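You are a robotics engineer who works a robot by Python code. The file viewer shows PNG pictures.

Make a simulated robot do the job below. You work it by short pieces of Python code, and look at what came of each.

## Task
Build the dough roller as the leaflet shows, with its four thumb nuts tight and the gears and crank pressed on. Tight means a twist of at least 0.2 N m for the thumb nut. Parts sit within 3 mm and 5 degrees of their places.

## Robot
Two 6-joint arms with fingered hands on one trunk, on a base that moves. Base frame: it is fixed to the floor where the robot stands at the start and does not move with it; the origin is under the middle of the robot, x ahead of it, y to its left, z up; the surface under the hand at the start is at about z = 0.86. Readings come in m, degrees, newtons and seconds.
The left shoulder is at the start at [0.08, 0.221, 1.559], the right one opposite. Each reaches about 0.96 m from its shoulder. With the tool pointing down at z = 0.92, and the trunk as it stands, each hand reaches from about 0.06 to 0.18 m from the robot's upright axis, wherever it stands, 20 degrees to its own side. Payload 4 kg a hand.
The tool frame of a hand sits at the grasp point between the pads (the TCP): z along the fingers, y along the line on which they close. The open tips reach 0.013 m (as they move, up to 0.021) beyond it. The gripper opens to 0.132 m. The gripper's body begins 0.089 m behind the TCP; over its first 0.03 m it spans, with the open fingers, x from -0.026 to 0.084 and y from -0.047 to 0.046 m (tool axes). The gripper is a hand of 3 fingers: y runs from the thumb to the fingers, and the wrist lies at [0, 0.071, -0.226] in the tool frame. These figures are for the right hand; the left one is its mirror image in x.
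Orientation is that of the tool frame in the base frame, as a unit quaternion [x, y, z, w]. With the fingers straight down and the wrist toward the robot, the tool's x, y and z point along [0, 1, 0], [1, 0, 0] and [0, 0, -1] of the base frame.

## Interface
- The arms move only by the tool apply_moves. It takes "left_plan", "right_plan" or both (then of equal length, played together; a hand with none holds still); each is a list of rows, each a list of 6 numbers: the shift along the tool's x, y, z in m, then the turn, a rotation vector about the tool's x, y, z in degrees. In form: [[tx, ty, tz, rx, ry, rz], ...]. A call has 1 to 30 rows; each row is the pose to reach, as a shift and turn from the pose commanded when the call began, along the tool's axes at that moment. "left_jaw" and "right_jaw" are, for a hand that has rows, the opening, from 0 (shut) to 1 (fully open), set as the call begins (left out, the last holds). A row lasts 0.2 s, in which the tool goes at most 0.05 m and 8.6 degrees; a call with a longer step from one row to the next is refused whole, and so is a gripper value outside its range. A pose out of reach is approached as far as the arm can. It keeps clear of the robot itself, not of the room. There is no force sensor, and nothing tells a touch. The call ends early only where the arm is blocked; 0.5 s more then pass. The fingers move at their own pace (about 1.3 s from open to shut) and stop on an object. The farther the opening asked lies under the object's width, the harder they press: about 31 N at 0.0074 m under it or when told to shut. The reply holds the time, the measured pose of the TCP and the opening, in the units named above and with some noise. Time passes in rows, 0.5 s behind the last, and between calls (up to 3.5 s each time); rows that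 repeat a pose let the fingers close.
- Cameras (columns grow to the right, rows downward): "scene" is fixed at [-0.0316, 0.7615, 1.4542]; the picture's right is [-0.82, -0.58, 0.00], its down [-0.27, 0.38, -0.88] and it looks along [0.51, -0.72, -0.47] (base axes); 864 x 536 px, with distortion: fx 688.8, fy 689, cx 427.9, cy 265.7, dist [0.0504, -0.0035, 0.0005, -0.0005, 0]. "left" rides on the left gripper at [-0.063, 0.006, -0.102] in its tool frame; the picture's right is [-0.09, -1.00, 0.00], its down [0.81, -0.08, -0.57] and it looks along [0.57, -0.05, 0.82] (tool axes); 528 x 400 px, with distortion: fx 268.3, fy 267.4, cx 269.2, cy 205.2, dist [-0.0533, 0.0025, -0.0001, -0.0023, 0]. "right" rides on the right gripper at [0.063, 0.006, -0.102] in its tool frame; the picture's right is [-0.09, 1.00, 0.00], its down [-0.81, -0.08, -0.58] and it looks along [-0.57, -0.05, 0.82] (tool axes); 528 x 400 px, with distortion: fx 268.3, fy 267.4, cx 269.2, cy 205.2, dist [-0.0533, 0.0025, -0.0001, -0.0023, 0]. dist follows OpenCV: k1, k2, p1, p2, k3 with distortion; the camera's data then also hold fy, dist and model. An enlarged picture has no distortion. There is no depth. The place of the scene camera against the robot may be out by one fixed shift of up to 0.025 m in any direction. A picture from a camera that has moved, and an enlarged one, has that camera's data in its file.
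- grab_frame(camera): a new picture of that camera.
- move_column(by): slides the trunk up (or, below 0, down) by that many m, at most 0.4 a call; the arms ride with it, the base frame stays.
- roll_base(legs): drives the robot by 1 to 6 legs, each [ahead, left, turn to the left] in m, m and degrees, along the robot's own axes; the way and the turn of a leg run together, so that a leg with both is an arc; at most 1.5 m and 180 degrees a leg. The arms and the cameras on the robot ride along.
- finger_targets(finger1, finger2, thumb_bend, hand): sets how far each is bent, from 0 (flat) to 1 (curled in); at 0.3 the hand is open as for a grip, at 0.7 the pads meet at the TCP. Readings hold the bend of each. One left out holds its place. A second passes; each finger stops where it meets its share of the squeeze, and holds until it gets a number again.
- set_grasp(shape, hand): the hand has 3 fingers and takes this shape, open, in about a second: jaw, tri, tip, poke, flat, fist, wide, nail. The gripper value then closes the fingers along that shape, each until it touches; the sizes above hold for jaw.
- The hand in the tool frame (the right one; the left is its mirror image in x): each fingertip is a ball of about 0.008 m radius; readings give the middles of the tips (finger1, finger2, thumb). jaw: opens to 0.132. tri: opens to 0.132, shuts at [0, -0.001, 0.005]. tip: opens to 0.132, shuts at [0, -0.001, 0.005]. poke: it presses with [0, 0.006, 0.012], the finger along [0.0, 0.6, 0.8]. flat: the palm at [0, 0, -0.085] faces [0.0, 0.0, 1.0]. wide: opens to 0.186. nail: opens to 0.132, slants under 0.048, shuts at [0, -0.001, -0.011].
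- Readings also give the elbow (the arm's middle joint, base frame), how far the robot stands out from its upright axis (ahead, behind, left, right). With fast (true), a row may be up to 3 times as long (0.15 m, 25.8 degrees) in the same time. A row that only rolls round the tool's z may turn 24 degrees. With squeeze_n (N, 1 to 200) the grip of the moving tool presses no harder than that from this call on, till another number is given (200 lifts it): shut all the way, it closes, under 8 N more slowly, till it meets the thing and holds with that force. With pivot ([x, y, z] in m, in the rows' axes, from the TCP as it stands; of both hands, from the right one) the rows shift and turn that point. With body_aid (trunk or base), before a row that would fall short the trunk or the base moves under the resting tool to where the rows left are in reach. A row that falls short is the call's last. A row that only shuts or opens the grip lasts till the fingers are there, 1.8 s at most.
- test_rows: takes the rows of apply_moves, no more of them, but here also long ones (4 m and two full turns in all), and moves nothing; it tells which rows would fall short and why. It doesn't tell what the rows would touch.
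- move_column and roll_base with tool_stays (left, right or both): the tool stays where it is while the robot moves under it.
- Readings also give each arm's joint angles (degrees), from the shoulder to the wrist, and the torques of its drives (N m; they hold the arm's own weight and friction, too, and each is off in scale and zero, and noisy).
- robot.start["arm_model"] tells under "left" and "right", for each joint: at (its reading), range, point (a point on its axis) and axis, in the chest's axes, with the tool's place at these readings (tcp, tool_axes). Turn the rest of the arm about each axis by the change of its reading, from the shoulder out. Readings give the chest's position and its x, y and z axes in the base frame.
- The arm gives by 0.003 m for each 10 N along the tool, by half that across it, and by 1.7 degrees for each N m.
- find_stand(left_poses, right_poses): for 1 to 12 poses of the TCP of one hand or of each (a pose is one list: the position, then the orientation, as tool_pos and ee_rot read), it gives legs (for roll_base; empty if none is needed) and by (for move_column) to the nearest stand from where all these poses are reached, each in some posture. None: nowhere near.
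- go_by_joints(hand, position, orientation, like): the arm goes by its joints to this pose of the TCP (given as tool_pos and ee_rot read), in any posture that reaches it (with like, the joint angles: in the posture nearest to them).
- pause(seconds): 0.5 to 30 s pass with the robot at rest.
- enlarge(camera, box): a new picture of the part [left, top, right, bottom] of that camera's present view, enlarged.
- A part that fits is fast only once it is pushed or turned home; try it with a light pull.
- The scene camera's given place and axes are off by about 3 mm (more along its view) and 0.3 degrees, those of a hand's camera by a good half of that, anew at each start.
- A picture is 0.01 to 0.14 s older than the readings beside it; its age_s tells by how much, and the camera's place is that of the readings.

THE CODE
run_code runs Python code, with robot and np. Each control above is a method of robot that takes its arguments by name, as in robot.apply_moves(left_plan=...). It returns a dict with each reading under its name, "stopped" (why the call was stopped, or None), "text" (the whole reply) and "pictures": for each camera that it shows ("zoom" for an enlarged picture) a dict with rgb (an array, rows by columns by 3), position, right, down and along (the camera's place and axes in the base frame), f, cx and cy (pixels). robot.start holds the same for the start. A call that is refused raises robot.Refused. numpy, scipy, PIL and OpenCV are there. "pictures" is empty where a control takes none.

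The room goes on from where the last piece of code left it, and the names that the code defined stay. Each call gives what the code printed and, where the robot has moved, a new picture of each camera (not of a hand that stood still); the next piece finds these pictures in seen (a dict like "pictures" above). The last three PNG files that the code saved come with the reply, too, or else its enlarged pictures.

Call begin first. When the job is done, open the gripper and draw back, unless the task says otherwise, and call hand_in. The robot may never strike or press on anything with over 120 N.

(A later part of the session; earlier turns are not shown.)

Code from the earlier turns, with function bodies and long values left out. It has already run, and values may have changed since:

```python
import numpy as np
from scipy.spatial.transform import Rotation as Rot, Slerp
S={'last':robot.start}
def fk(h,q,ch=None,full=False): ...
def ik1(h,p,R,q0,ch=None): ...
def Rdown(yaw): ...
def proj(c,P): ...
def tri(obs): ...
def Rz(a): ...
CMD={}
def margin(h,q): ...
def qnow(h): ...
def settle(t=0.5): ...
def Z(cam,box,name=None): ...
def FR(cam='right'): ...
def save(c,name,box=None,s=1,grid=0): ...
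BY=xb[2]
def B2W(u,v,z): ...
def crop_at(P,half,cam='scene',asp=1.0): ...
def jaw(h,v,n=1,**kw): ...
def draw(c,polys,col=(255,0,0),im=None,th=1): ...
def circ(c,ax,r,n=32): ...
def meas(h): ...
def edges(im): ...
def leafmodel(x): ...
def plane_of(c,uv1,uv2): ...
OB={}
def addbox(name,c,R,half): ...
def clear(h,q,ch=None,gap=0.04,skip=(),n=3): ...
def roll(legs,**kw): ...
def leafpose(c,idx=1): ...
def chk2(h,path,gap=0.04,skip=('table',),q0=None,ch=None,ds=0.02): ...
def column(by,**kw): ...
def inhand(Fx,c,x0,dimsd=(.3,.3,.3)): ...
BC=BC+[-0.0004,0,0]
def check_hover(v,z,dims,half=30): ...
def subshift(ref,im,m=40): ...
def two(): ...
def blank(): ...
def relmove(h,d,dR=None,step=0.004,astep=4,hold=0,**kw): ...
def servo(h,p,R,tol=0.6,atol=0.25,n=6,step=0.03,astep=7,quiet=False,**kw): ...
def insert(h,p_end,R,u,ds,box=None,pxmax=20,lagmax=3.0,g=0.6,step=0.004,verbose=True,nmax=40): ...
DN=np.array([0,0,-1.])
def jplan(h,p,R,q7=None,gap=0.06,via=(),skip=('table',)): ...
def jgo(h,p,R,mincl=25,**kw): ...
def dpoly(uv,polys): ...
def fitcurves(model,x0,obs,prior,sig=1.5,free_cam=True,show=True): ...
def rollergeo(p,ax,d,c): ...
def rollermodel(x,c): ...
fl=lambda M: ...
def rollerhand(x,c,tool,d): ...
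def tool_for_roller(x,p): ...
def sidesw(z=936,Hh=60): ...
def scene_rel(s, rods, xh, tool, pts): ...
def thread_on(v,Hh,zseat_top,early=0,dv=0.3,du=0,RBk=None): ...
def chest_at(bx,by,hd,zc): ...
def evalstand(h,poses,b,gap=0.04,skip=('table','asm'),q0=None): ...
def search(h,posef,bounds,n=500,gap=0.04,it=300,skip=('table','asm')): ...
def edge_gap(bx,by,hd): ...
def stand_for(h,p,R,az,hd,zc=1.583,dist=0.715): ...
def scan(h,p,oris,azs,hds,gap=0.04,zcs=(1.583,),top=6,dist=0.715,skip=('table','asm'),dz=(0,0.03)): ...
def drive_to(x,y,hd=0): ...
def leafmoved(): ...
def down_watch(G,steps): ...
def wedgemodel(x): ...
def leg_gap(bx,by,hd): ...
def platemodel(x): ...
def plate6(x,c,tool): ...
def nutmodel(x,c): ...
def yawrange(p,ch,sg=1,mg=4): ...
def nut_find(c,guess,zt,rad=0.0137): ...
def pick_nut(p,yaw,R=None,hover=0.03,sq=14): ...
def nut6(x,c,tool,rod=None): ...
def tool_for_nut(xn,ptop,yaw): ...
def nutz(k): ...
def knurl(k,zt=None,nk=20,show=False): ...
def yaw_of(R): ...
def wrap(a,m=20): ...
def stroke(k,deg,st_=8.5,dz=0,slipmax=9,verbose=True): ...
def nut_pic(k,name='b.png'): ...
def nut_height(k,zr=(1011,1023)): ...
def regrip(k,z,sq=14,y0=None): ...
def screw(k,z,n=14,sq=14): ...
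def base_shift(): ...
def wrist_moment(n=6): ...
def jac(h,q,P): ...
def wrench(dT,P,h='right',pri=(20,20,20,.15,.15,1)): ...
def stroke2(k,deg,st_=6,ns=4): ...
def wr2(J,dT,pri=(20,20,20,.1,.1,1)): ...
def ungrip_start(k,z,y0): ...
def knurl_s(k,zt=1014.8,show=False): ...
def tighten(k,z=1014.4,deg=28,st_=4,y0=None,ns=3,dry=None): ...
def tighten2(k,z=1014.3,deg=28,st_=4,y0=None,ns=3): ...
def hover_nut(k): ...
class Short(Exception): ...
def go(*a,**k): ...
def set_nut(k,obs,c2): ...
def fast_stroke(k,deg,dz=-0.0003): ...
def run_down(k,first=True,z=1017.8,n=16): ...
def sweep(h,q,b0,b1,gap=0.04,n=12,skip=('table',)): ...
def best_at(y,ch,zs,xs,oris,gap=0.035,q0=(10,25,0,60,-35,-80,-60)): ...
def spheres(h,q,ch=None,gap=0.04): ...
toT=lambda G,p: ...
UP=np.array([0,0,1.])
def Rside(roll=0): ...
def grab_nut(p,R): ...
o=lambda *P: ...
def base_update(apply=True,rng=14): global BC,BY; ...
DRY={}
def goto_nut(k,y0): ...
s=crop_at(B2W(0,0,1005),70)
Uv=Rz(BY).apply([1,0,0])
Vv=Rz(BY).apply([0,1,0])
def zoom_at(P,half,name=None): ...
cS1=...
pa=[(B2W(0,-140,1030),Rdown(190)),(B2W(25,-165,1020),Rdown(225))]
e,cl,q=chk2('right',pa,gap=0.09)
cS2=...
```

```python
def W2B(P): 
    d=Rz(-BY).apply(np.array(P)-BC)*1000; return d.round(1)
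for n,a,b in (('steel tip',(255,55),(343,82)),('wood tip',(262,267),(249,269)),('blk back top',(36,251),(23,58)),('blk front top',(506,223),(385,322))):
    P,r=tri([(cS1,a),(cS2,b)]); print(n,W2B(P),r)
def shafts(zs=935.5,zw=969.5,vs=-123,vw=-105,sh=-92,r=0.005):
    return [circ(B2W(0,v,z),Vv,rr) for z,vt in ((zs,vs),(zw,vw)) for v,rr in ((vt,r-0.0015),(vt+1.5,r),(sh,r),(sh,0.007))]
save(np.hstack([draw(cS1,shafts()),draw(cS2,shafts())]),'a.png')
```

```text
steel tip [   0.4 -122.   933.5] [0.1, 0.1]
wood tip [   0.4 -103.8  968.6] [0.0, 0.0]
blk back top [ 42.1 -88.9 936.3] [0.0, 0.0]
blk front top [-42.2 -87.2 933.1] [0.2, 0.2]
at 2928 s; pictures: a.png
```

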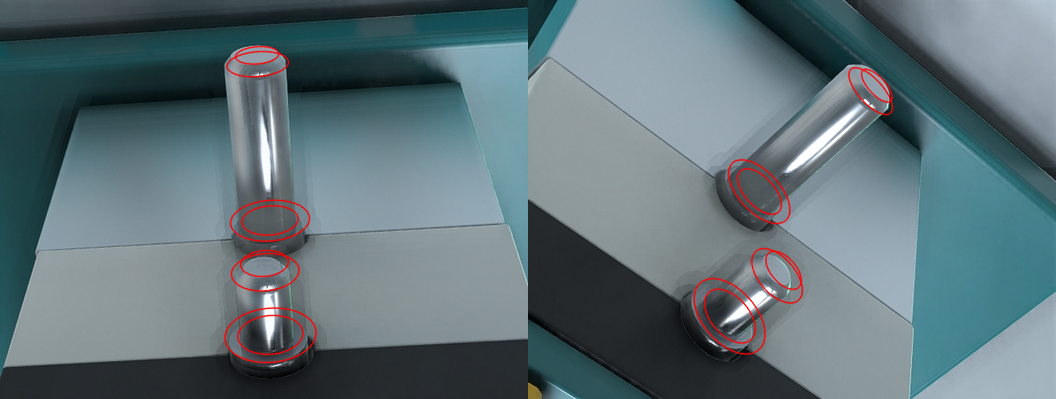

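```python
def Rside(roll=0): return Rot.from_matrix(np.c_[UP,Uv,Vv])*Rz(roll)
addbox('cradle',[0.345,-0.68,0.875],Rz(-5),[0.07,0.095,0.017])
RL=Rdown(180+BY); pL=B2W(0,0,1013)
for bx,by,zc in [(bx,by,zc) for bx in (-0.15,-0.08) for by in (-0.28,-0.36,-0.44) for zc in (1.42,1.5)]:
    ch=chest_at(bx,by,0,zc); ms=[]
    for v,z,ro in ((-160,970,-90),(-95,970,-90),(-95,935,-90),(-95,935,-70),(-95,935,-120)):
        q,e=ik1('right',B2W(0,v,z),Rside(ro),[10,6,0,79,50,-83,-91],ch); ms.append(round(margin('right',q)) if e<0.3 else -1)
    ql=[(round(margin('left',q)),q.round(0)) for q,e in [ik1('left',pL,RL,[0,10,0,90,s*30,-80,s*140],ch) for s in (-1,1)] if e<0.3]
    g=[]
    for P in ((0.363,-0.1415,0.873),(0.312,-0.05,0.873)):
        g.append([y for y in range(110,230,15) if (lambda r:r[1]<0.3 and margin('right',r[0])>6)(ik1('right',np.array(P),Rdown(y),[-40,30,0,60,-30,-70,-110],ch))])
    print((bx,by,zc),ms,ql[:1],g)
blank()
```

```text
(-0.15, -0.28, 1.42) [7, 12, 16, 5, 33] [(15, array([ -34.,   17.,    0.,  108.,  -18.,  -89., -157.]))] [[110, 125, 140, 155, 170, 185, 200], [110, 125, 140, 155, 170, 185, 200, 215]]
(-0.15, -0.28, 1.5) [17, 22, 26, 16, 35] [(19, array([ -34.,   13.,    0.,  100.,  -18.,  -77., -153.]))] [[110, 125, 140, 155, 170, 185, 200], [140, 155, 170, 185, 200, 215]]
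(-0.15, -0.36, 1.42) [13, 20, 24, 12, 43] [(8, array([ -25.,   12.,    0.,  115.,  -12.,  -89., -164.]))] [[125, 140, 155, 170, 185, 200], [155, 170, 185, 200, 215]]
(-0.15, -0.36, 1.5) [23, 29, 33, 22, 42] [(10, array([ -25.,    7.,    0.,  107.,  -13.,  -76., -162.]))] [[155, 170, 185, 200, 215], [200, 215]]
(-0.15, -0.44, 1.42) [21, 28, 32, 20, 52] [] [[170, 185, 200, 215], []]
(-0.15, -0.44, 1.5) [30, 37, 42, 30, 49] [(0, array([ -14.,    3.,    0.,  112.,   -6.,  -75., -172.]))] [[], []]
(-0.08, -0.28, 1.42) [2, 9, 13, 1, 30] [(19, array([ -40.,   10.,    0.,  118.,  -21.,  -93., -153.]))] [[125, 140, 155, 170, 185, 200], [125, 140, 155, 170, 185, 200, 215]]
(-0.08, -0.28, 1.5) [11, 18, 22, 11, 35] [(24, array([ -40.,    4.,    0.,  110.,  -22.,  -81., -148.]))] [[110, 125, 140, 155, 170, 185, 200, 215], [110, 125, 140, 155, 170, 185, 200, 215]]
(-0.08, -0.36, 1.42) [10, 18, 22, 10, 41] [(11, array([ -30.,    3.,    0.,  126.,  -15.,  -92., -161.]))] [[125, 140, 155, 170, 185, 200, 215], [140, 155, 170, 185, 200, 215]]
(-0.08, -0.36, 1.5) [19, 27, 31, 19, 42] [(14, array([ -30.,   -2.,    0.,  118.,  -16.,  -79., -158.]))] [[125, 140, 155, 170, 185, 200, 215], [170, 185, 200, 215]]
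(-0.08, -0.44, 1.42) [20, 28, 32, 20, 48] [(1, array([ -17.,   -1.,    0.,  132.,   -7.,  -91., -171.]))] [[140, 155, 170, 185, 200, 215], [200, 215]]
(-0.08, -0.44, 1.5) [29, 37, 41, 28, 50] [(3, array([ -17.,   -7.,    0.,  123.,   -8.,  -77., -169.]))] [[185, 200, 215], []]
at 2928 s; pictures: z.png
```

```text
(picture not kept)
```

```python
CMD['right']=meas('right'); go('right',(B2W(0,-150,1075),Rdown(205)),step=0.03,jaw=0.4)
ok=jgo('right',np.array([0.38,-0.12,1.12]),Rdown(150),q7=-130,via=[[30,15,0,115,10,-85,60],[10,10,0,120,-20,-85,-30]])
print(ok,qnow('right'))
if ok:
    print(sweep('right',qnow('right'),S['last']['robot x, y, heading'],(-0.08,-0.30,0),gap=0.055))
    drive_to(-0.08,-0.30,0); column(1.5-S['last']['chest position'][2])
print(meas('right')[0],meas('left')[0],qnow('left')); blank()
```

```text
right at [ 0.359  -0.4635  1.0723] err mm [ 0.2  1.3 -2.7] deg [ 0.2  0.  -0.1] gap 0.0424 q [52.1, 18.6, 0.0, 87.1, 39.1, -94.0, 109.9]
q1 [  -3.   -3.    0.  123.  -21.  -85. -151.] margin 21 clear (66, 'asm', 'tip') range [ 0.37 -0.48  1.08] [ 0.58 -0.11  1.33] 48
True [  -3.1   -3.4    0.   123.2  -20.5  -84.9 -151.6]
(85, 'asm', 'tip')
edge 0.341 leg 0.2
None [] [-0.0819, -0.2927, -0.2] [0.579, 0.29, 0.467, 0.315] [-0.0779, -0.2909, 1.5867]
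column None [] [-0.0771, -0.2907, 1.5017] [-0.753, 0.087]
[ 0.3923 -0.5292  1.0345] [0.4382 0.0906 2.0385] [  27.8   97.8    0.   105.6    5.6 -102.2  -24.2]
at 2947 s; pictures: scene, right, left, z.png
```

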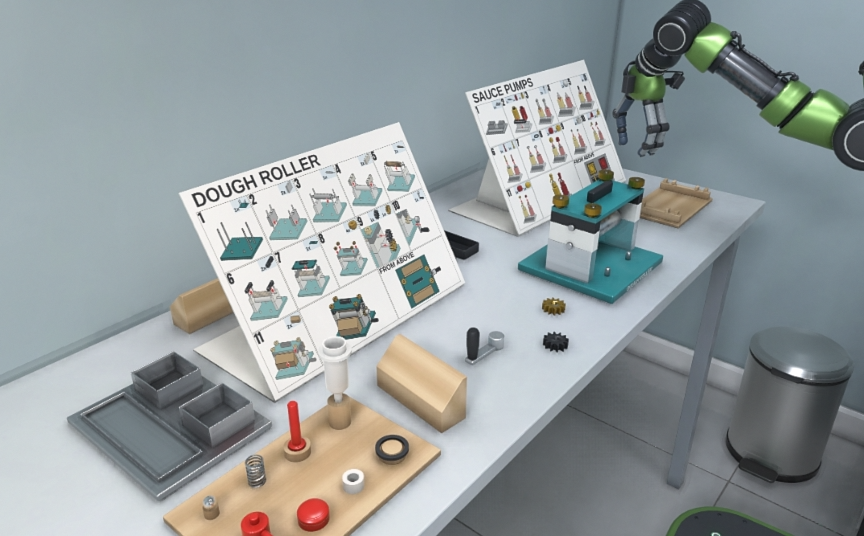

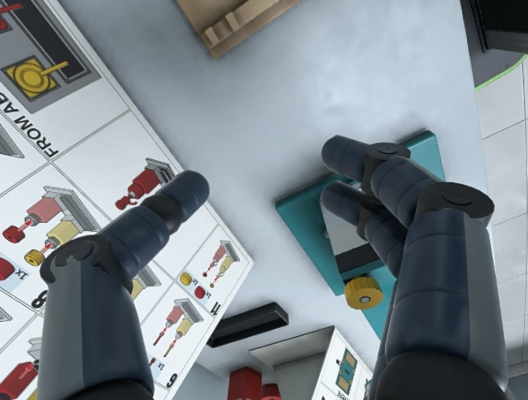

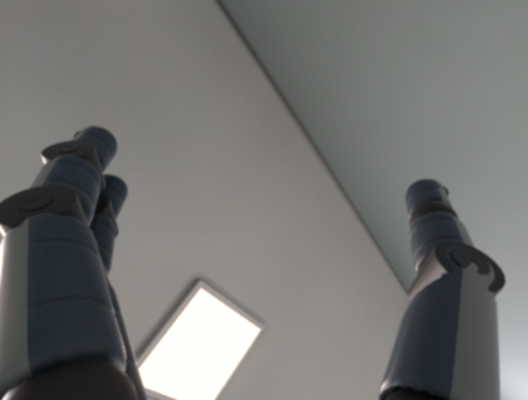

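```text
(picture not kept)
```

```python
RS=Rside(-90)
def Rmid(a): return Rot.from_rotvec(Uv*np.radians(-a))*RS   # a=0 side pose, a=90 tool down
print(Rmid(90).apply([0,0,1]).round(2),Rmid(90).apply([0,1,0]).round(2))
pa=[(B2W(0,-200,1040),Rmid(60)),(B2W(0,-185,1000),Rmid(30)),(B2W(0,-165,969.5),RS)]
e,cl,q=chk2('right',pa,gap=0.055,skip=())
if e<0.5 and cl>20:
    CMD['right']=meas('right'); go('right',pa,step=0.025,jaw=0.5); servo('right',*pa[-1],n=2)
    cS3=zoom_at(B2W(0,-105,955),70,'a.png')
```

```text
[-0.  0. -1.] [0.09 1.   0.  ]
   [ 0.354 -0.515  1.04 ] q [   9.   -2.    0.  122.  -10. -115.  -99.] err 13.1 margin 0 clear (71, 'asm', 'fing')
   [ 0.356 -0.5    1.   ] q [  23.   -1.    0.  105.   20. -109. -102.] err 8.6 margin 0 clear (55, 'shaft', 'tip')
   [ 0.357 -0.48   0.97 ] q [  29.    3.    0.   78.   46. -102. -113.] err 0.0 margin 7 clear (24, 'shaft', 'tip')
at 2947 s; pictures: none, as the robot has not moved
```

```python
def jpath(h,p,R,seed,via=(),gap=0.055,skip=(),mincl=20,move=True,jaw_=None,dq=5):
    q0=qnow(h); q1,e=ik1(h,np.array(p),R,seed)
    if e>0.5: print('no ik',q1.round(0),e); return False
    qs=[q0]+[np.array(v,float) for v in via]+[q1]; Q=[]
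    for a,b in zip(qs[:-1],qs[1:]):
        n=int(np.ceil(np.abs(b-a).max()/dq))+1; Q+=[a+(b-a)*i/n for i in range(1,n+1)]
    cl=min(clear(h,q,None,gap,skip)[0] for q in Q); off0=meas(h)[0]-fk(h,q0)[0]
    P=[(fk(h,q)[0]+off0*(1-(i+1)/len(Q)),Rot.from_matrix(fk(h,q)[1])) for i,q in enumerate(Q)]; A=np.array([x[0] for x in P])
    print('q1',q1.round(0),'margin',round(min(margin(h,q) for q in Q)),'clear',cl,'range',A.min(0).round(2),A.max(0).round(2),len(P))
    if cl[0]<mincl or not move: print('not moved'); return False
    CMD[h]=meas(h); go(h,P,quiet=True,astep=7,step=0.035,**({} if jaw_ is None else dict(jaw=jaw_))); CMD[h]=meas(h); return True
QS=[28,3,0,78,46,-102,-113]
if jpath('right',B2W(0,-175,985),RS,QS,jaw_=0.5):
    servo('right',B2W(0,-160,969.5),RS,n=2)
    cS3=zoom_at(B2W(0,-105,955),70,'a.png')
```

```text
q1 [  31.    3.    0.   81.   46. -105. -112.] margin 10 clear (7, 'shaft', 'tip') range [ 0.35 -0.52  0.95] [ 0.39 -0.48  1.02] 15
not moved
at 2947 s; pictures: none, as the robot has not moved
```

```python
ok=jpath('right',B2W(0,-205,1010),RS*Rz(-10),QS,jaw_=0.5,via=[[12,-2,0,118,5,-105,-125]])
if ok:
    pa=[(B2W(0,-175,980),RS),(B2W(0,-160,969.5),RS)]
    e,cl,q=chk2('right',pa,gap=0.066,skip=())
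    if e<0.5 and cl>15:
        go('right',pa,step=0.02); servo('right',*pa[-1],n=2)
        cS3=zoom_at(B2W(0,-105,955),70,'a.png')
```

```text
q1 [  35.    3.    0.   85.   48. -106. -119.] margin 9 clear (51, 'asm', 'tip') range [ 0.35 -0.52  1.  ] [ 0.38 -0.49  1.03] 17
   [ 0.356 -0.49   0.98 ] q [  31.    3.    0.   80.   46. -104. -112.] err 0.0 margin 10 clear (34, 'shaft', 'tip')
   [ 0.358 -0.475  0.97 ] q [  29.    3.    0.   79.   46. -102. -112.] err 0.0 margin 13 clear (19, 'shaft', 'tip')
right at [ 0.3574 -0.4743  0.9702] err mm [-0.5  0.5  0.7] deg [ 0.2 -0.2 -0. ] gap 0.0655 q [28.9, 2.1, 0.0, 79.7, 46.2, -102.3, -112.3]
right at [ 0.3585 -0.4739  0.9699] off [0.7 0.8 0.4] 0.28 n 2 gap 0.0655 q [28.7, 2.2, 0.0, 79.9, 45.8, -102.4, -111.7]
at 2955 s; pictures: scene, right, a.png
```

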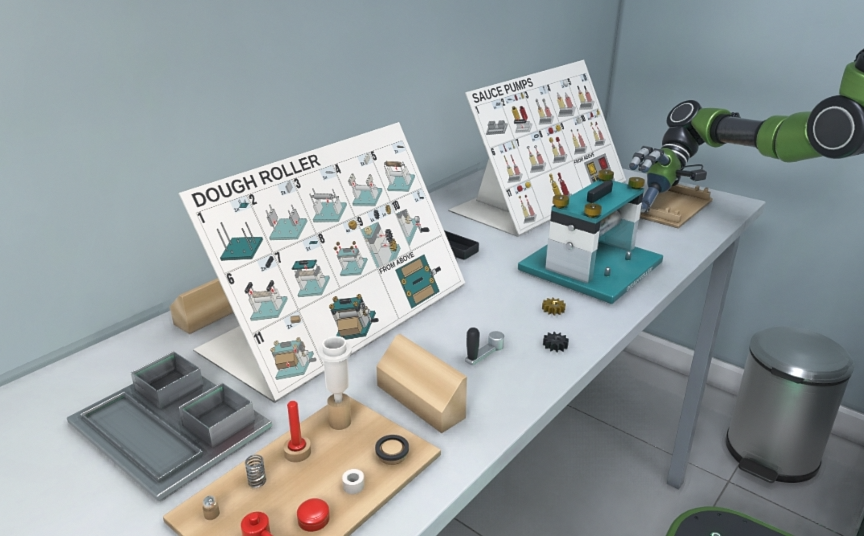

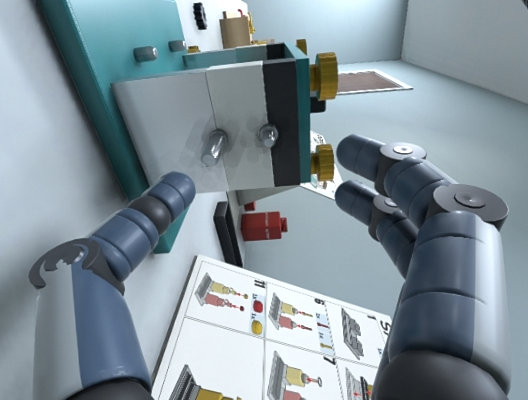

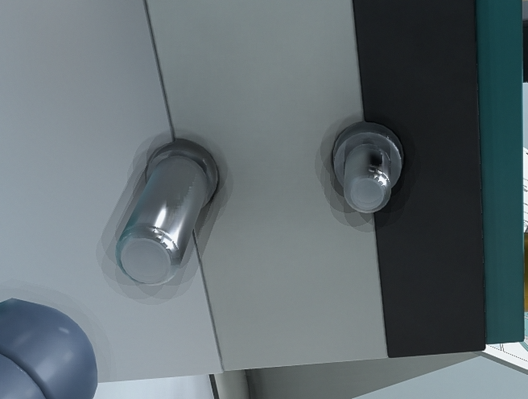

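```python
for n,a,b,c in (('steel tip',(255,55),(343,82),(146,261)),('wood tip',(262,267),(249,269),(366,194))):
    P,r=tri([(cS1,a),(cS2,b),(cS3,c)]); print(n,W2B(P),r)
def shaftm(x,c=None):
    u,zs,zw,vs,vw,shs,shw,rs,rw,rb=x
    return dict(ts=[B2W(u,vs,zs)[None]],tw=[B2W(u,vw,zw)[None]],
      es=[circ(B2W(u,vs+1.3,zs),Vv,rs/1000,48)],ew=[circ(B2W(u,vw+1.3,zw),Vv,rw/1000,48)],
      ss=[circ(B2W(u,shs,zs),Vv,rb/1000,48)],sw=[circ(B2W(u,shw,zw),Vv,rb/1000,48)],
      bs=[circ(B2W(u,shs,zs),Vv,rs/1000,48)],bw=[circ(B2W(u,shw,zw),Vv,rw/1000,48)])
obs=[(cS1,'ts',(255,55)),(cS2,'ts',(343,82)),(cS3,'ts',(146,261)),(cS1,'tw',(262,267)),(cS2,'tw',(249,269)),(cS3,'tw',(366,194)),
 (cS1,'es',(224,65),(286,62)),(cS1,'ew',(237,276),(290,274)),(cS3,'es',(116,252),(181,260)),(cS3,'ew',(343,187),(391,192)),
 (cS1,'sw',(230,345),(307,342),(268,362)),(cS1,'ss',(232,228),(302,226),(268,243)),(cS3,'sw',(333,160),(401,162),(366,130)),(cS3,'ss',(215,178),(182,147)),(cS2,'sw',(163,298),(210,346)),(cS2,'ss',(200,172),(243,220))]
XS=fitcurves(shaftm,[0,935.5,969.5,-123,-104.5,-90.5,-90.5,5,4,6],obs,[2,2,2,4,4,3,3,1,1,1],sig=1.5)
M=shaftm(XS); L=sum([M[k] for k in ('es','ew','ss','sw','bs','bw')],[])
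save(np.hstack([draw(c,L) for c in (cS1,cS2,cS3)]),'a.png')
```

```text
steel tip [   0.6 -123.5  937.6] [0.6, 1.1, 0.9]
wood tip [   0.4 -105.   971. ] [0.2, 0.9, 0.9]
fit [   0.41  937.58  970.78 -123.54 -104.86  -92.03  -92.08    4.96    3.95    6.14] 
 sd [0.27 0.47 0.41 0.43 0.46 0.52 0.51 0.12 0.12 0.11] rms px 0.84 max 2.2 [[0.2, 0.2, 0.1], [-0.8, 0.2, 0.5], [0.6, -0.3, -0.8]]
at 2955 s; pictures: a.png
```

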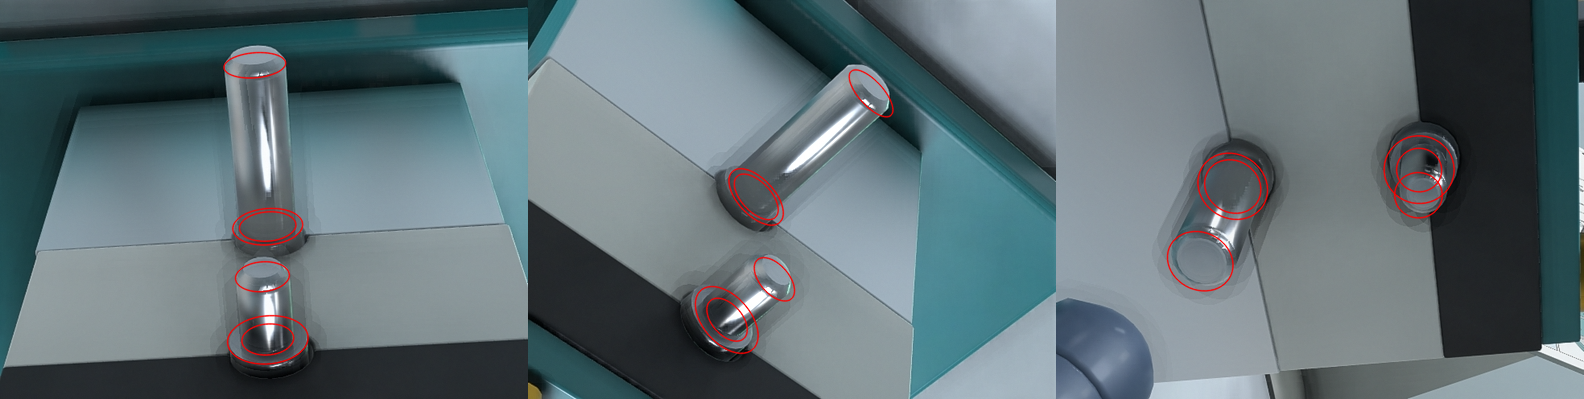

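```python
def side_out():
    CMD['right']=meas('right'); go('right',[(B2W(0,-205,1010),RS*Rz(-10))],step=0.025)
    return jpath('right',np.array([0.37,-0.46,1.085]),Rdown(160),[10,0,0,115,-20,-85,-140],via=[[14,0,0,120,5,-105,-125]])
print(side_out())
pB=np.array([0.312,-0.05,0.8717]); R=Rdown(160)
pa=[(np.array([0.34,-0.2,1.07]),Rdown(170)),(pB+[0,0,0.15],R),(pB+[0,0,0.045],R)]
e,cl,q=chk2('right',pa,gap=0.06)
if e<0.5 and cl>15:
    go('right',pa,step=0.03,jaw=0.45); servo('right',*pa[-1],n=2)
    cG=zoom_at(pB,55,'a.png'); sG=crop_at(pB,30); save(sG,'b.png')
```

```text
right at [ 0.3515 -0.5174  1.0089] err mm [-2.3  2.2 -1.1] deg [-0.1  0.2  0. ] gap 0.0655 q [35.7, 2.1, 0.0, 86.4, 48.1, -106.1, -118.6]
q1 [ -14.   -2.    0.  130.  -21.  -94. -154.] margin 9 clear (54, 'asm', 'tip') range [ 0.35 -0.51  1.01] [ 0.37 -0.46  1.09] 17
True
   [ 0.34 -0.2   1.07] q [ -50.   12.    0.  110.  -34.  -98. -133.] err 0.0 margin 16 clear (40, 'asm', 'tip')
   [ 0.312 -0.05   1.022] q [ -63.   28.    0.   79.  -40.  -98. -106.] err 0.0 margin 16 clear (44, 'asm', 'tip')
   [ 0.312 -0.05   0.917] q [-63.  27.   0.  62. -40. -85. -95.] err 0.0 margin 19 clear (34, 'black', 'tip')
right at [ 0.3118 -0.0498  0.9122] err mm [-0.2  0.2 -4.5] deg [-0.4 -0.  -0.1] gap 0.0589 q [-63.4, 26.9, 0.0, 62.1, -40.1, -85.2, -94.5]
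right at [ 0.3117 -0.0496  0.9182] off [-0.3  0.4  1.5] 0.37 n 2 gap 0.0589 q [-63.2, 26.6, 0.0, 63.6, -39.6, -85.8, -95.2]
at 2967 s; pictures: scene, right, a.png, b.png
```

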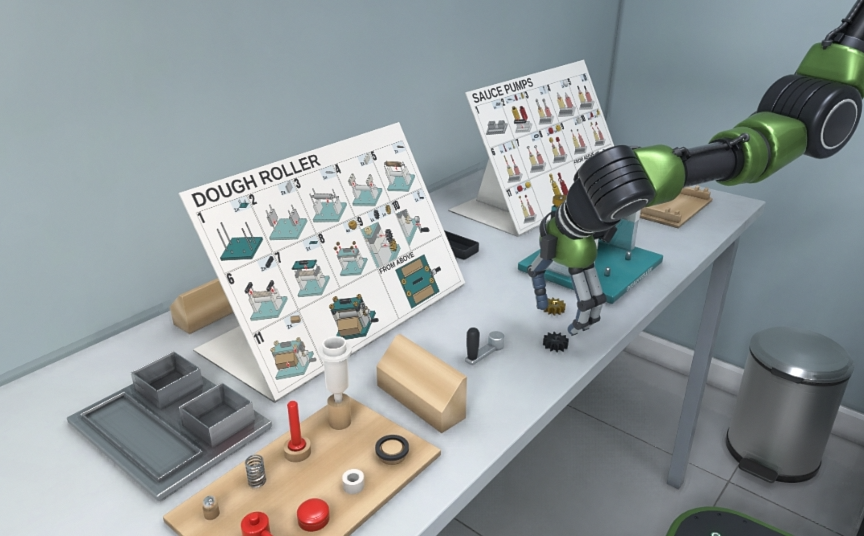

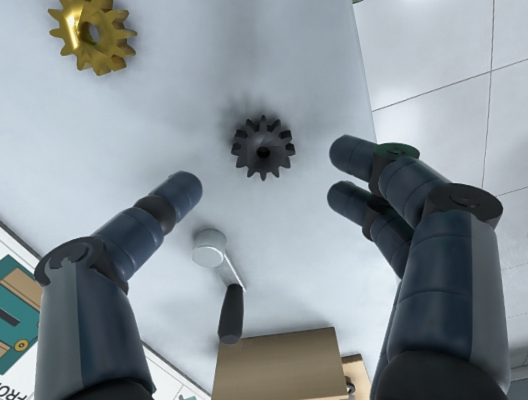

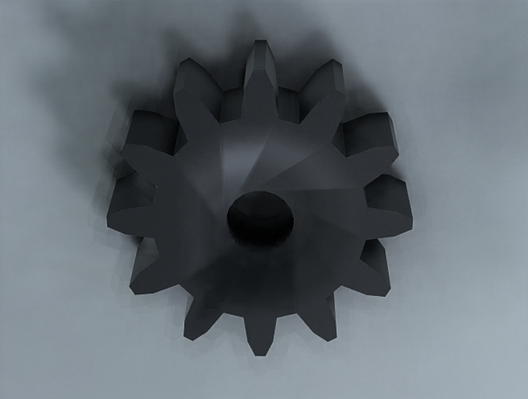

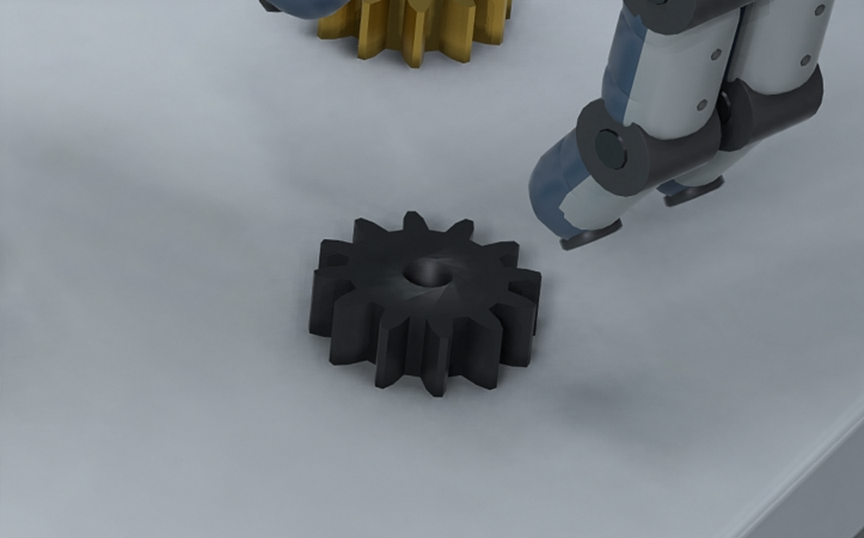

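```python
def gearM(C,R,ph,rt=19.6,th=12,rb=4.2,sg=1):
    """C centre of the near face; R: z into the gear; tooth k at angle ph+30k from R's x toward y"""
    ax=R.apply([0,0,1]); M={}
    for k in range(12):
        a=np.radians(ph+30*k*sg); d=R.apply([np.cos(a),np.sin(a),0])*rt/1000; M['t%d'%k]=[(C+d)[None]]; M['b%d'%k]=[(C+d+ax*th/1000)[None]]
    M['bore']=[circ(C,ax,rb/1000,48)]; M['bore2']=[circ(C+ax*th/1000,ax,rb/1000,48)]; M['c']=[C[None]]
    M['tips']=[np.array([M['t%d'%(k%12)][0][0] for k in range(13)])]; M['lows']=[np.array([M['b%d'%(k%12)][0][0] for k in range(13)])]
    return M
tips=[(260,71),(339,93),(397,151),(412,226),(388,292),(332,339),(260,355),(188,337),(132,291),(107,223),(123,149),(178,92)]
obs=[(cG,'t%d'%k,p) for k,p in enumerate(tips)]+[(cG,'b0',(261,41)),(cG,'b1',(336,61)),(cG,'b11',(186,60)),(cG,'bore',(227,219),(294,219),(260,191),(260,246)),(sG,'c',(427,272))]
gm=lambda x,c:gearM(np.array([x[0],x[1],859.7+x[4]])/1000,R,x[2],x[3],x[4],x[5])
xg=fitcurves(gm,[312,-50,5,19.6,12,4.2],obs,[5,5,15,1,1,1])
M=gm(xg,None); save(np.hstack([draw(cG,M['tips']+M['lows']+M['bore']),draw(sG,M['tips']+M['lows']+M['bore'])[100:500,200:700]]),'a.png')
```

```text
fit [313.42 -48.32   5.95  18.92  12.1    3.97] 
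 sd [0.41 0.45 0.15 0.09 0.33 0.1 ] rms px 1.32 max 5.8 [[-0.1, -0.2, -0.1], [0.2, 0.5, -0.6]]
Traceback (most recent call last):
  File "code195", line 13, in <module>
    M=gm(xg,None); save(np.hstack([draw(cG,M['tips']+M['lows']+M['bore']),draw(sG,M['tips']+M['lows']+M['bore'])[100:500,200:700]]),'a.png')
                        ~~~~~~~~~^^^^^^^^^^^^^^^^^^^^^^^^^^^^^^^^^^^^^^^^^^^^^^^^^^^^^^^^^^^^^^^^^^^^^^^^^^^^^^^^^^^^^^^^^^^^^^^^^^
ValueError: all the input array dimensions except for the concatenation axis must match exactly, but along dimension 0, the array at index 0 has size 399 and the array at index 1 has size 400
at 2967 s; pictures: none, as the robot has not moved
```

```python
def grab_gear(xg,yaw0,sq=200):
    d=(xg[2]-15+15)%30-15; R=Rdown(yaw0-d); print('yaw',yaw0-d)
    tg=np.array([xg[0],xg[1],873.8])/1000-R.apply([0,0.001,0])
    servo('right',tg+[0,0,0.025],R,n=3,jaw=0.37)
    insert('right',tg+[0,0,0.004],R,DN,0.006,verbose=False,lagmax=4,step=0.005); insert('right',tg,R,DN,0.0015,verbose=False,lagmax=3); print((meas('right')[0]-tg)*1000,S['last']['right_joint torques'])
    return tg,R
tg,Rg=grab_gear(xg,160)
c=Z('right',[190,110,350,230],'a.png'); s=crop_at(pB,35); save(s,'b.png')
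```

```text
yaw 169.053456791245
right at [ 0.3157 -0.0491  0.8981] off [ 1.3 -0.6 -0.7] 0.34 n 3 gap 0.0489 q [-62.7, 25.0, 0.0, 62.7, -39.0, -77.5, -100.9]
  guard stop
[-0.0488 -0.1083  0.6278] [1.47, 13.4, -1.39, 5.02, -0.17, 0.27, -0.16]
at 2976 s; pictures: scene, right, a.png, b.png
```

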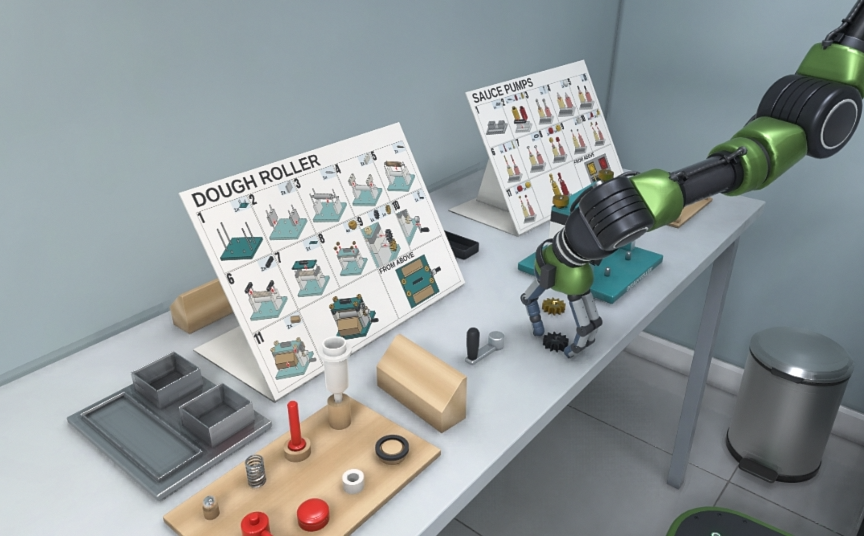

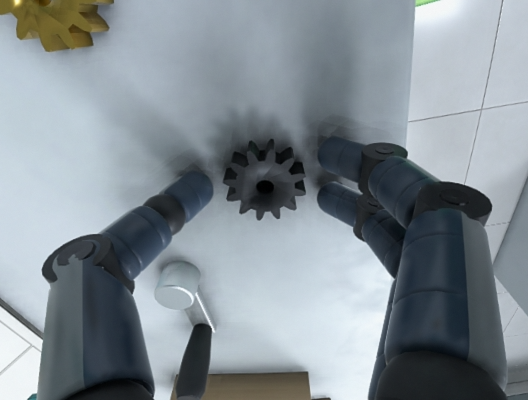

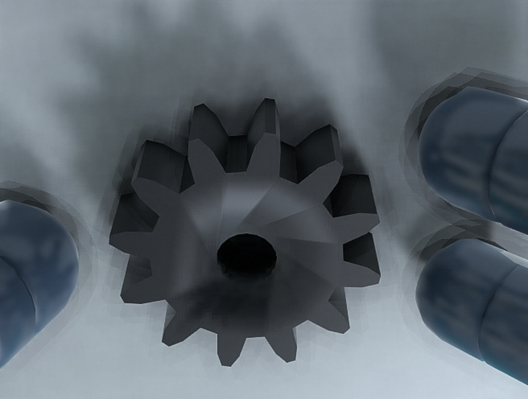

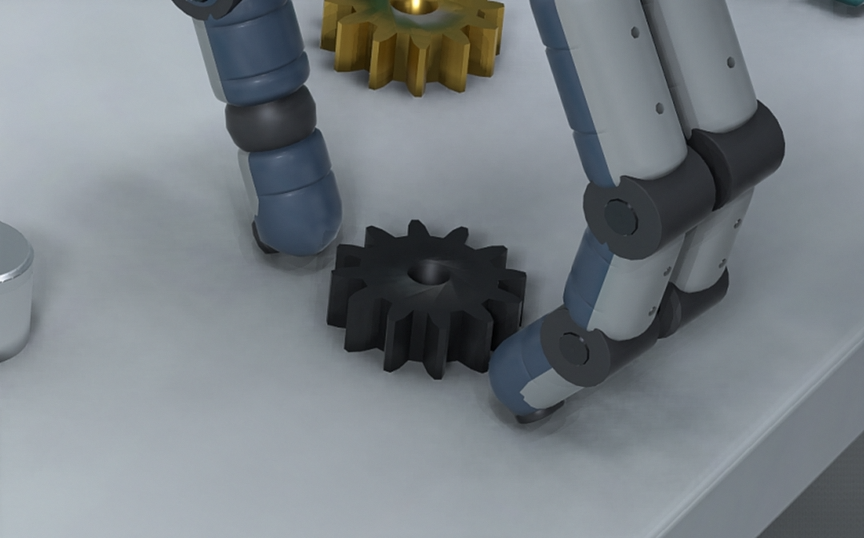

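```python
CMD['right']=meas('right'); relmove('right',[0,0,0.0006]); print(meas('right')[0],S['last']['right_joint torques'])
print('gap',jaw('right',0,squeeze_n=25)); settle(); GRB=meas('right'); print(GRB[0]); CMD['right']=GRB
c=Z('right',[190,110,350,230],'c.png')
relmove('right',[0,0,0.03],step=0.006); print(S['last']['right_finger_gap'],S['last']['right_fingertips'])
cB1=Z('right',[205,125,335,235],'a.png'); sB1=crop_at(meas('right')[0]+[0,0,-0.005],30); save(sB1,'b.png')
```

```text
[ 0.3144 -0.0486  0.8747] [1.7, 12.12, -1.38, 4.58, -0.33, 0.37, -0.12]
gap 0.0293
[ 0.3134 -0.0478  0.8741]
0.0294 [[0.0115, 0.0251, 0.0054], [-0.0118, 0.0238, 0.0049], [0.0, -0.018, 0.0022]]
at 2979 s; pictures: scene, right, c.png, a.png, b.png
```

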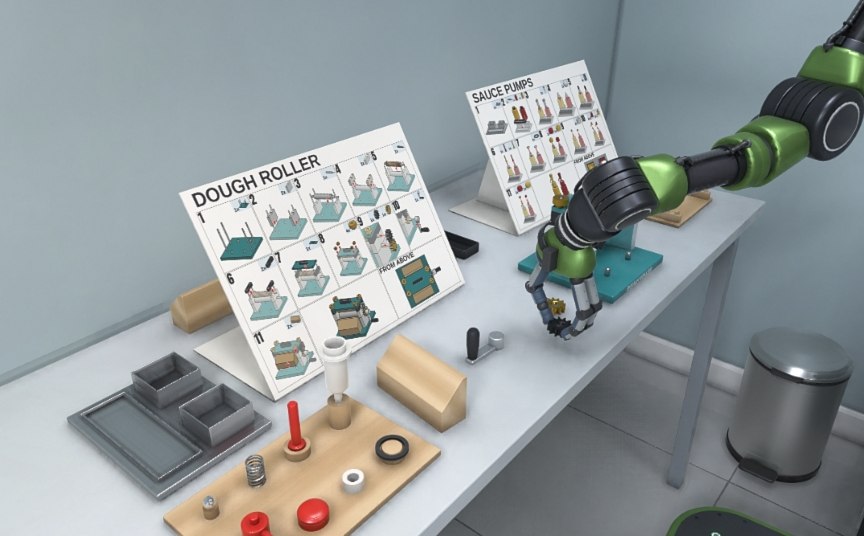

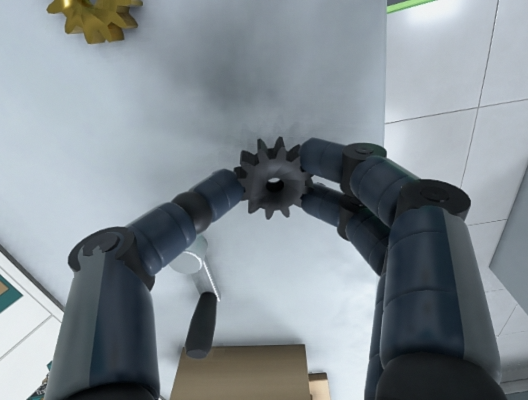

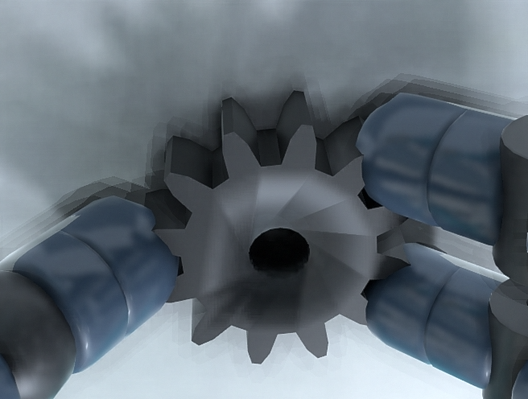

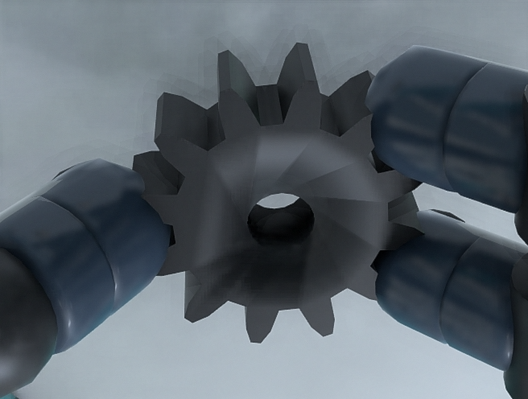

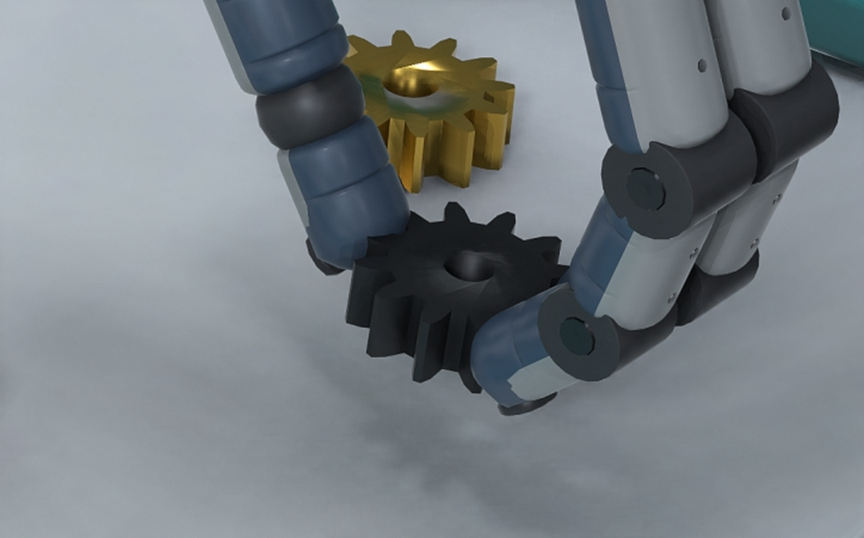

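```python
def gear_in_hand(x,tool,rb=4.0):
    p,R=tool; Rb=R*Rot.from_rotvec([x[3],x[4],0],degrees=True); M=gearM(p+R.apply(np.array(x[:3])/1000),Rb,x[5],18.92,12,rb)
    ax=Rb.apply([0,0,1]); C=M['c'][0][0]; M['tips']=[circ(C,ax,0.01892,64)]; M['lows']=[circ(C+ax*0.012,ax,0.01892,64)]; return M
obs=[(cB1,'t0',(309,78)),(cB1,'t5',(327,335)),(cB1,'t6',(256,342)),(cB1,'t7',(189,320)),(cB1,'t10',(159,140)),(cB1,'t11',(226,90)),(cB1,'t2',(421,183)),
 (cB1,'b0',(301,44)),(cB1,'b11',(224,51)),(cB1,'b10',(163,94)),(cB1,'b9',(136,157)),(cB1,'bore',(248,218),(315,218),(281,247)),
 (sB1,'c',(469,265)),(sB1,'tips',(453,203),(510,213),(556,239),(381,296),(427,321)),(sB1,'lows',(349,321),(370,356),(417,381),(474,392))]
xB=fitcurves(lambda x,c:gear_in_hand(x,cB1['tool']),[0,3,2,0,0,15],obs,[3,3,3,6,6,8])
M=gear_in_hand(xB,cB1['tool']); L=M['tips']+M['lows']+M['bore']; save(np.hstack([draw(cB1,L)[:399],draw(sB1,L)[100:499,250:650]]),'a.png')
```

```text
fit [ 0.82  4.83  2.4   1.86 -0.18 15.03] 
 sd [0.44 0.41 0.48 0.45 0.33 0.23] rms px 2.24 max 8.1 [[-0.1, -0.2, 0.2], [0.3, 0.6, -0.5]]
at 2979 s; pictures: a.png
```

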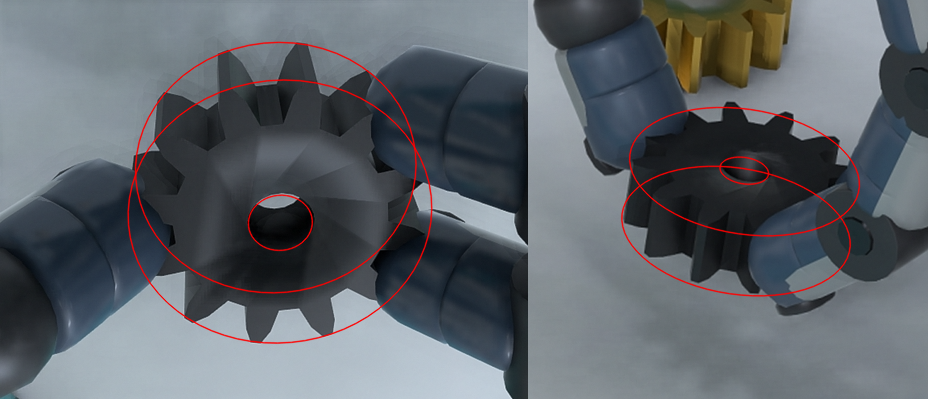

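```python
OB.pop('black',None)
def side_in(z=971):
    CMD['right']=meas('right'); p,R=meas('right')
    pa=[(np.r_[p[:2],1.03],R),(np.array([0.34,-0.2,1.075]),Rdown(170)),(np.array([0.37,-0.46,1.085]),Rdown(160))]
    e,cl,q=chk2('right',pa,gap=0.035); assert e<0.5 and cl>15
    go('right',pa,step=0.03)
    assert jpath('right',B2W(0,-205,1010),RS*Rz(-10),QS,via=[[14,0,0,120,5,-105,-125]],gap=0.035)
side_in()
def tool_for(x,C,Rw):
    """tool pose that puts the held part's near-face centre at C with axes Rw"""
    R=Rw*Rot.from_rotvec([x[3],x[4],0],degrees=True).inv(); return np.array(C)-R.apply(np.array(x[:3])/1000),R
T=tool_for(xB,B2W(0.4,-105-12-25,970.8),RS); go('right',T,step=0.02); servo('right',*T,n=2)
cB2=Z('right',[200,110,345,235],'a.png'); print(S['last']['right_fingertips'])
```

```text
[ 0.313 -0.048  1.03 ] q [ -63.   26.    0.   82.  -38.  -94. -114.] err 0.0 margin 21 clear (47, 'crank', 'fing')
   [ 0.34  -0.2    1.075] q [ -50.   13.    0.  111.  -34.  -99. -133.] err 0.0 margin 16 clear (46, 'asm', 'tip')
   [ 0.37  -0.46   1.085] q [ -14.   -2.    0.  131.  -21.  -94. -154.] err 0.0 margin 16 clear (45, 'asm', 'tip')
right at [ 0.375  -0.458   1.0831] err mm [ 5.   2.  -1.9] deg [0.3 0.1 0.5] gap 0.0277 q [-14.0, -1.7, 0.0, 130.7, -20.6, -93.7, -154.2]
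q1 [  35.    3.    0.   85.   48. -106. -119.] margin 9 clear (55, 'asm', 'tip') range [ 0.35 -0.52  1.01] [ 0.37 -0.46  1.07] 17
right at [ 0.3601 -0.4583  0.9664] err mm [-0.4  0.9  0.5] deg [ 0.2 -0.2  0.1] gap 0.0277 q [26.8, 2.1, 0.0, 78.0, 48.1, -100.5, -111.9]
right at [ 0.3602 -0.4589  0.9663] off [-0.3  0.3  0.4] 0.21 n 0 gap 0.0277 q [26.8, 2.1, 0.0, 78.0, 48.1, -100.5, -111.9]
[[0.0122, 0.0221, 0.0052], [-0.0117, 0.0224, 0.0054], [0.0, -0.0203, 0.0028]]
at 2991 s; pictures: scene, right, a.png
```

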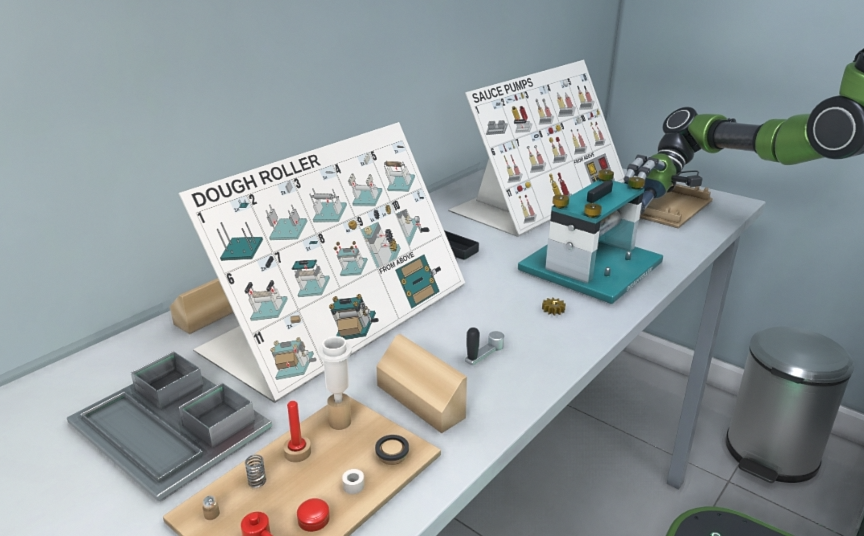

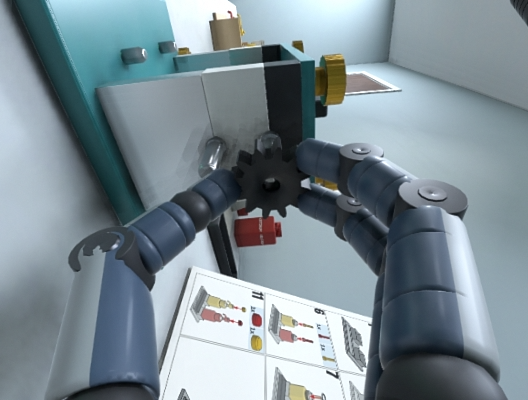

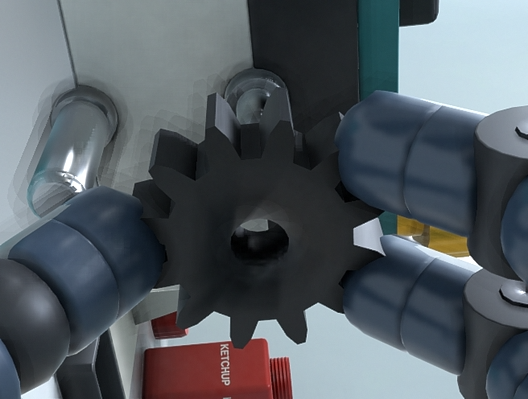

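```python
CMD['right']=meas('right'); relmove('right',-Vv*0.03,step=0.015)
assert side_out()
Rw=Rg; T=tool_for([0.8,2.5,2.4,1.9,-0.2],np.array([0.3134,-0.0483,0.8717]),Rw)
pa=[(np.array([0.34,-0.2,1.07]),Rdown(170)),(T[0]+[0,0,0.15],T[1]),(T[0]+[0,0,0.03],T[1])]
e,cl,q=chk2('right',pa,gap=0.035); assert e<0.5 and cl>15
go('right',pa,step=0.03); servo('right',T[0]+[0,0,0.012],T[1],n=2)
insert('right',T[0]+[0,0,0.0003],T[1],DN,0.003,verbose=True,lagmax=2.5)
jaw('right',0.37); CMD['right']=meas('right'); relmove('right',[0,0,0.04],step=0.01)
addbox('black',[0.313,-0.048,0.866],Rz(0),[0.02,0.02,0.006])
c=zoom_at(pB,55,'c.png')
pGo=np.array([0.363,-0.1415,0.8717]); R=Rdown(175)
pa=[(pGo+[0,0.02,0.05],R),(pGo+[0,0,0.045],R)]
e,cl,q=chk2('right',pa,gap=0.05); assert e<0.5 and cl>8
go('right',pa,step=0.02); servo('right',*pa[-1],n=2)
cG=zoom_at(pGo,55,'a.png'); sG=crop_at(pGo,30); save(sG,'b.png')
```

```text
right at [ 0.3518 -0.5194  1.0102] err mm [-2.   0.2  0.2] deg [-0.1  0.1  0.3] gap 0.0277 q [35.7, 2.3, 0.0, 86.5, 48.2, -106.4, -118.7]
q1 [ -14.   -2.    0.  131.  -21.  -94. -154.] margin 9 clear (54, 'asm', 'tip') range [ 0.35 -0.51  1.01] [ 0.37 -0.46  1.09] 17
   [ 0.34 -0.2   1.07] q [ -50.   12.    0.  110.  -34.  -98. -133.] err 0.0 margin 16 clear (40, 'asm', 'tip')
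   [ 0.316 -0.048  1.024] q [ -62.   27.    0.   80.  -36.  -94. -114.] err 0.0 margin 17 clear (45, 'asm', 'tip')
   [ 0.316 -0.048  0.904] q [ -62.   27.    0.   61.  -37.  -78. -103.] err 0.0 margin 24 clear (42, 'crank', 'fing')
right at [ 0.3139 -0.0511  0.9035] err mm [-2.2 -3.1 -0.5] deg [-0.1 -0.2  0.2] gap 0.0277 q [-62.1, 25.4, 0.0, 63.5, -37.2, -78.5, -103.1]
right at [ 0.3147 -0.0475  0.8863] off [-1.4  0.5  0.3] 0.36 n 2 gap 0.0277 q [-62.0, 26.6, 0.0, 58.5, -37.4, -75.7, -100.3]
  rem 8.9 lat [-0.4  1.2  0. ] lag -0.1 slip (0, 0) [17.12, 7.53]
  rem 7.3 lat [0.2 1.3 0. ] lag 1.3 slip (0, 0) [17.04, 7.19]
  rem 3.7 lat [-0.8 -0.4  0. ] lag 0.6 slip (0, 0) [17.29, 6.53]
  rem 1.1 lat [-0.3  0.3  0. ] lag 1.1 slip (0, 0) [16.35, 5.95]
  rem 1.0 lat [-0.1  0.6  0. ] lag 2.4 slip (0, 0) [15.55, 5.85]
  rem 0.2 lat [0.1 1.6 0. ] lag 2.9 slip (0, 0) [14.47, 5.39]
  guard stop
   [ 0.363 -0.121  0.922] q [ -53.   18.    0.   77.  -35.  -74. -118.] err 0.0 margin 36 clear (10, 'asm', 'cam')
   [ 0.363 -0.142  0.917] q [ -52.   15.    0.   80.  -34.  -74. -120.] err 0.0 margin 41 clear (-10, 'asm', 'cam')
Traceback (most recent call last):
  File "code200", line 13, in <module>
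    e,cl,q=chk2('right',pa,gap=0.05); assert e<0.5 and cl>8
                                             ^^^^^^^^^^^^^^
AssertionError
at 3012 s; pictures: scene, right, c.png
```

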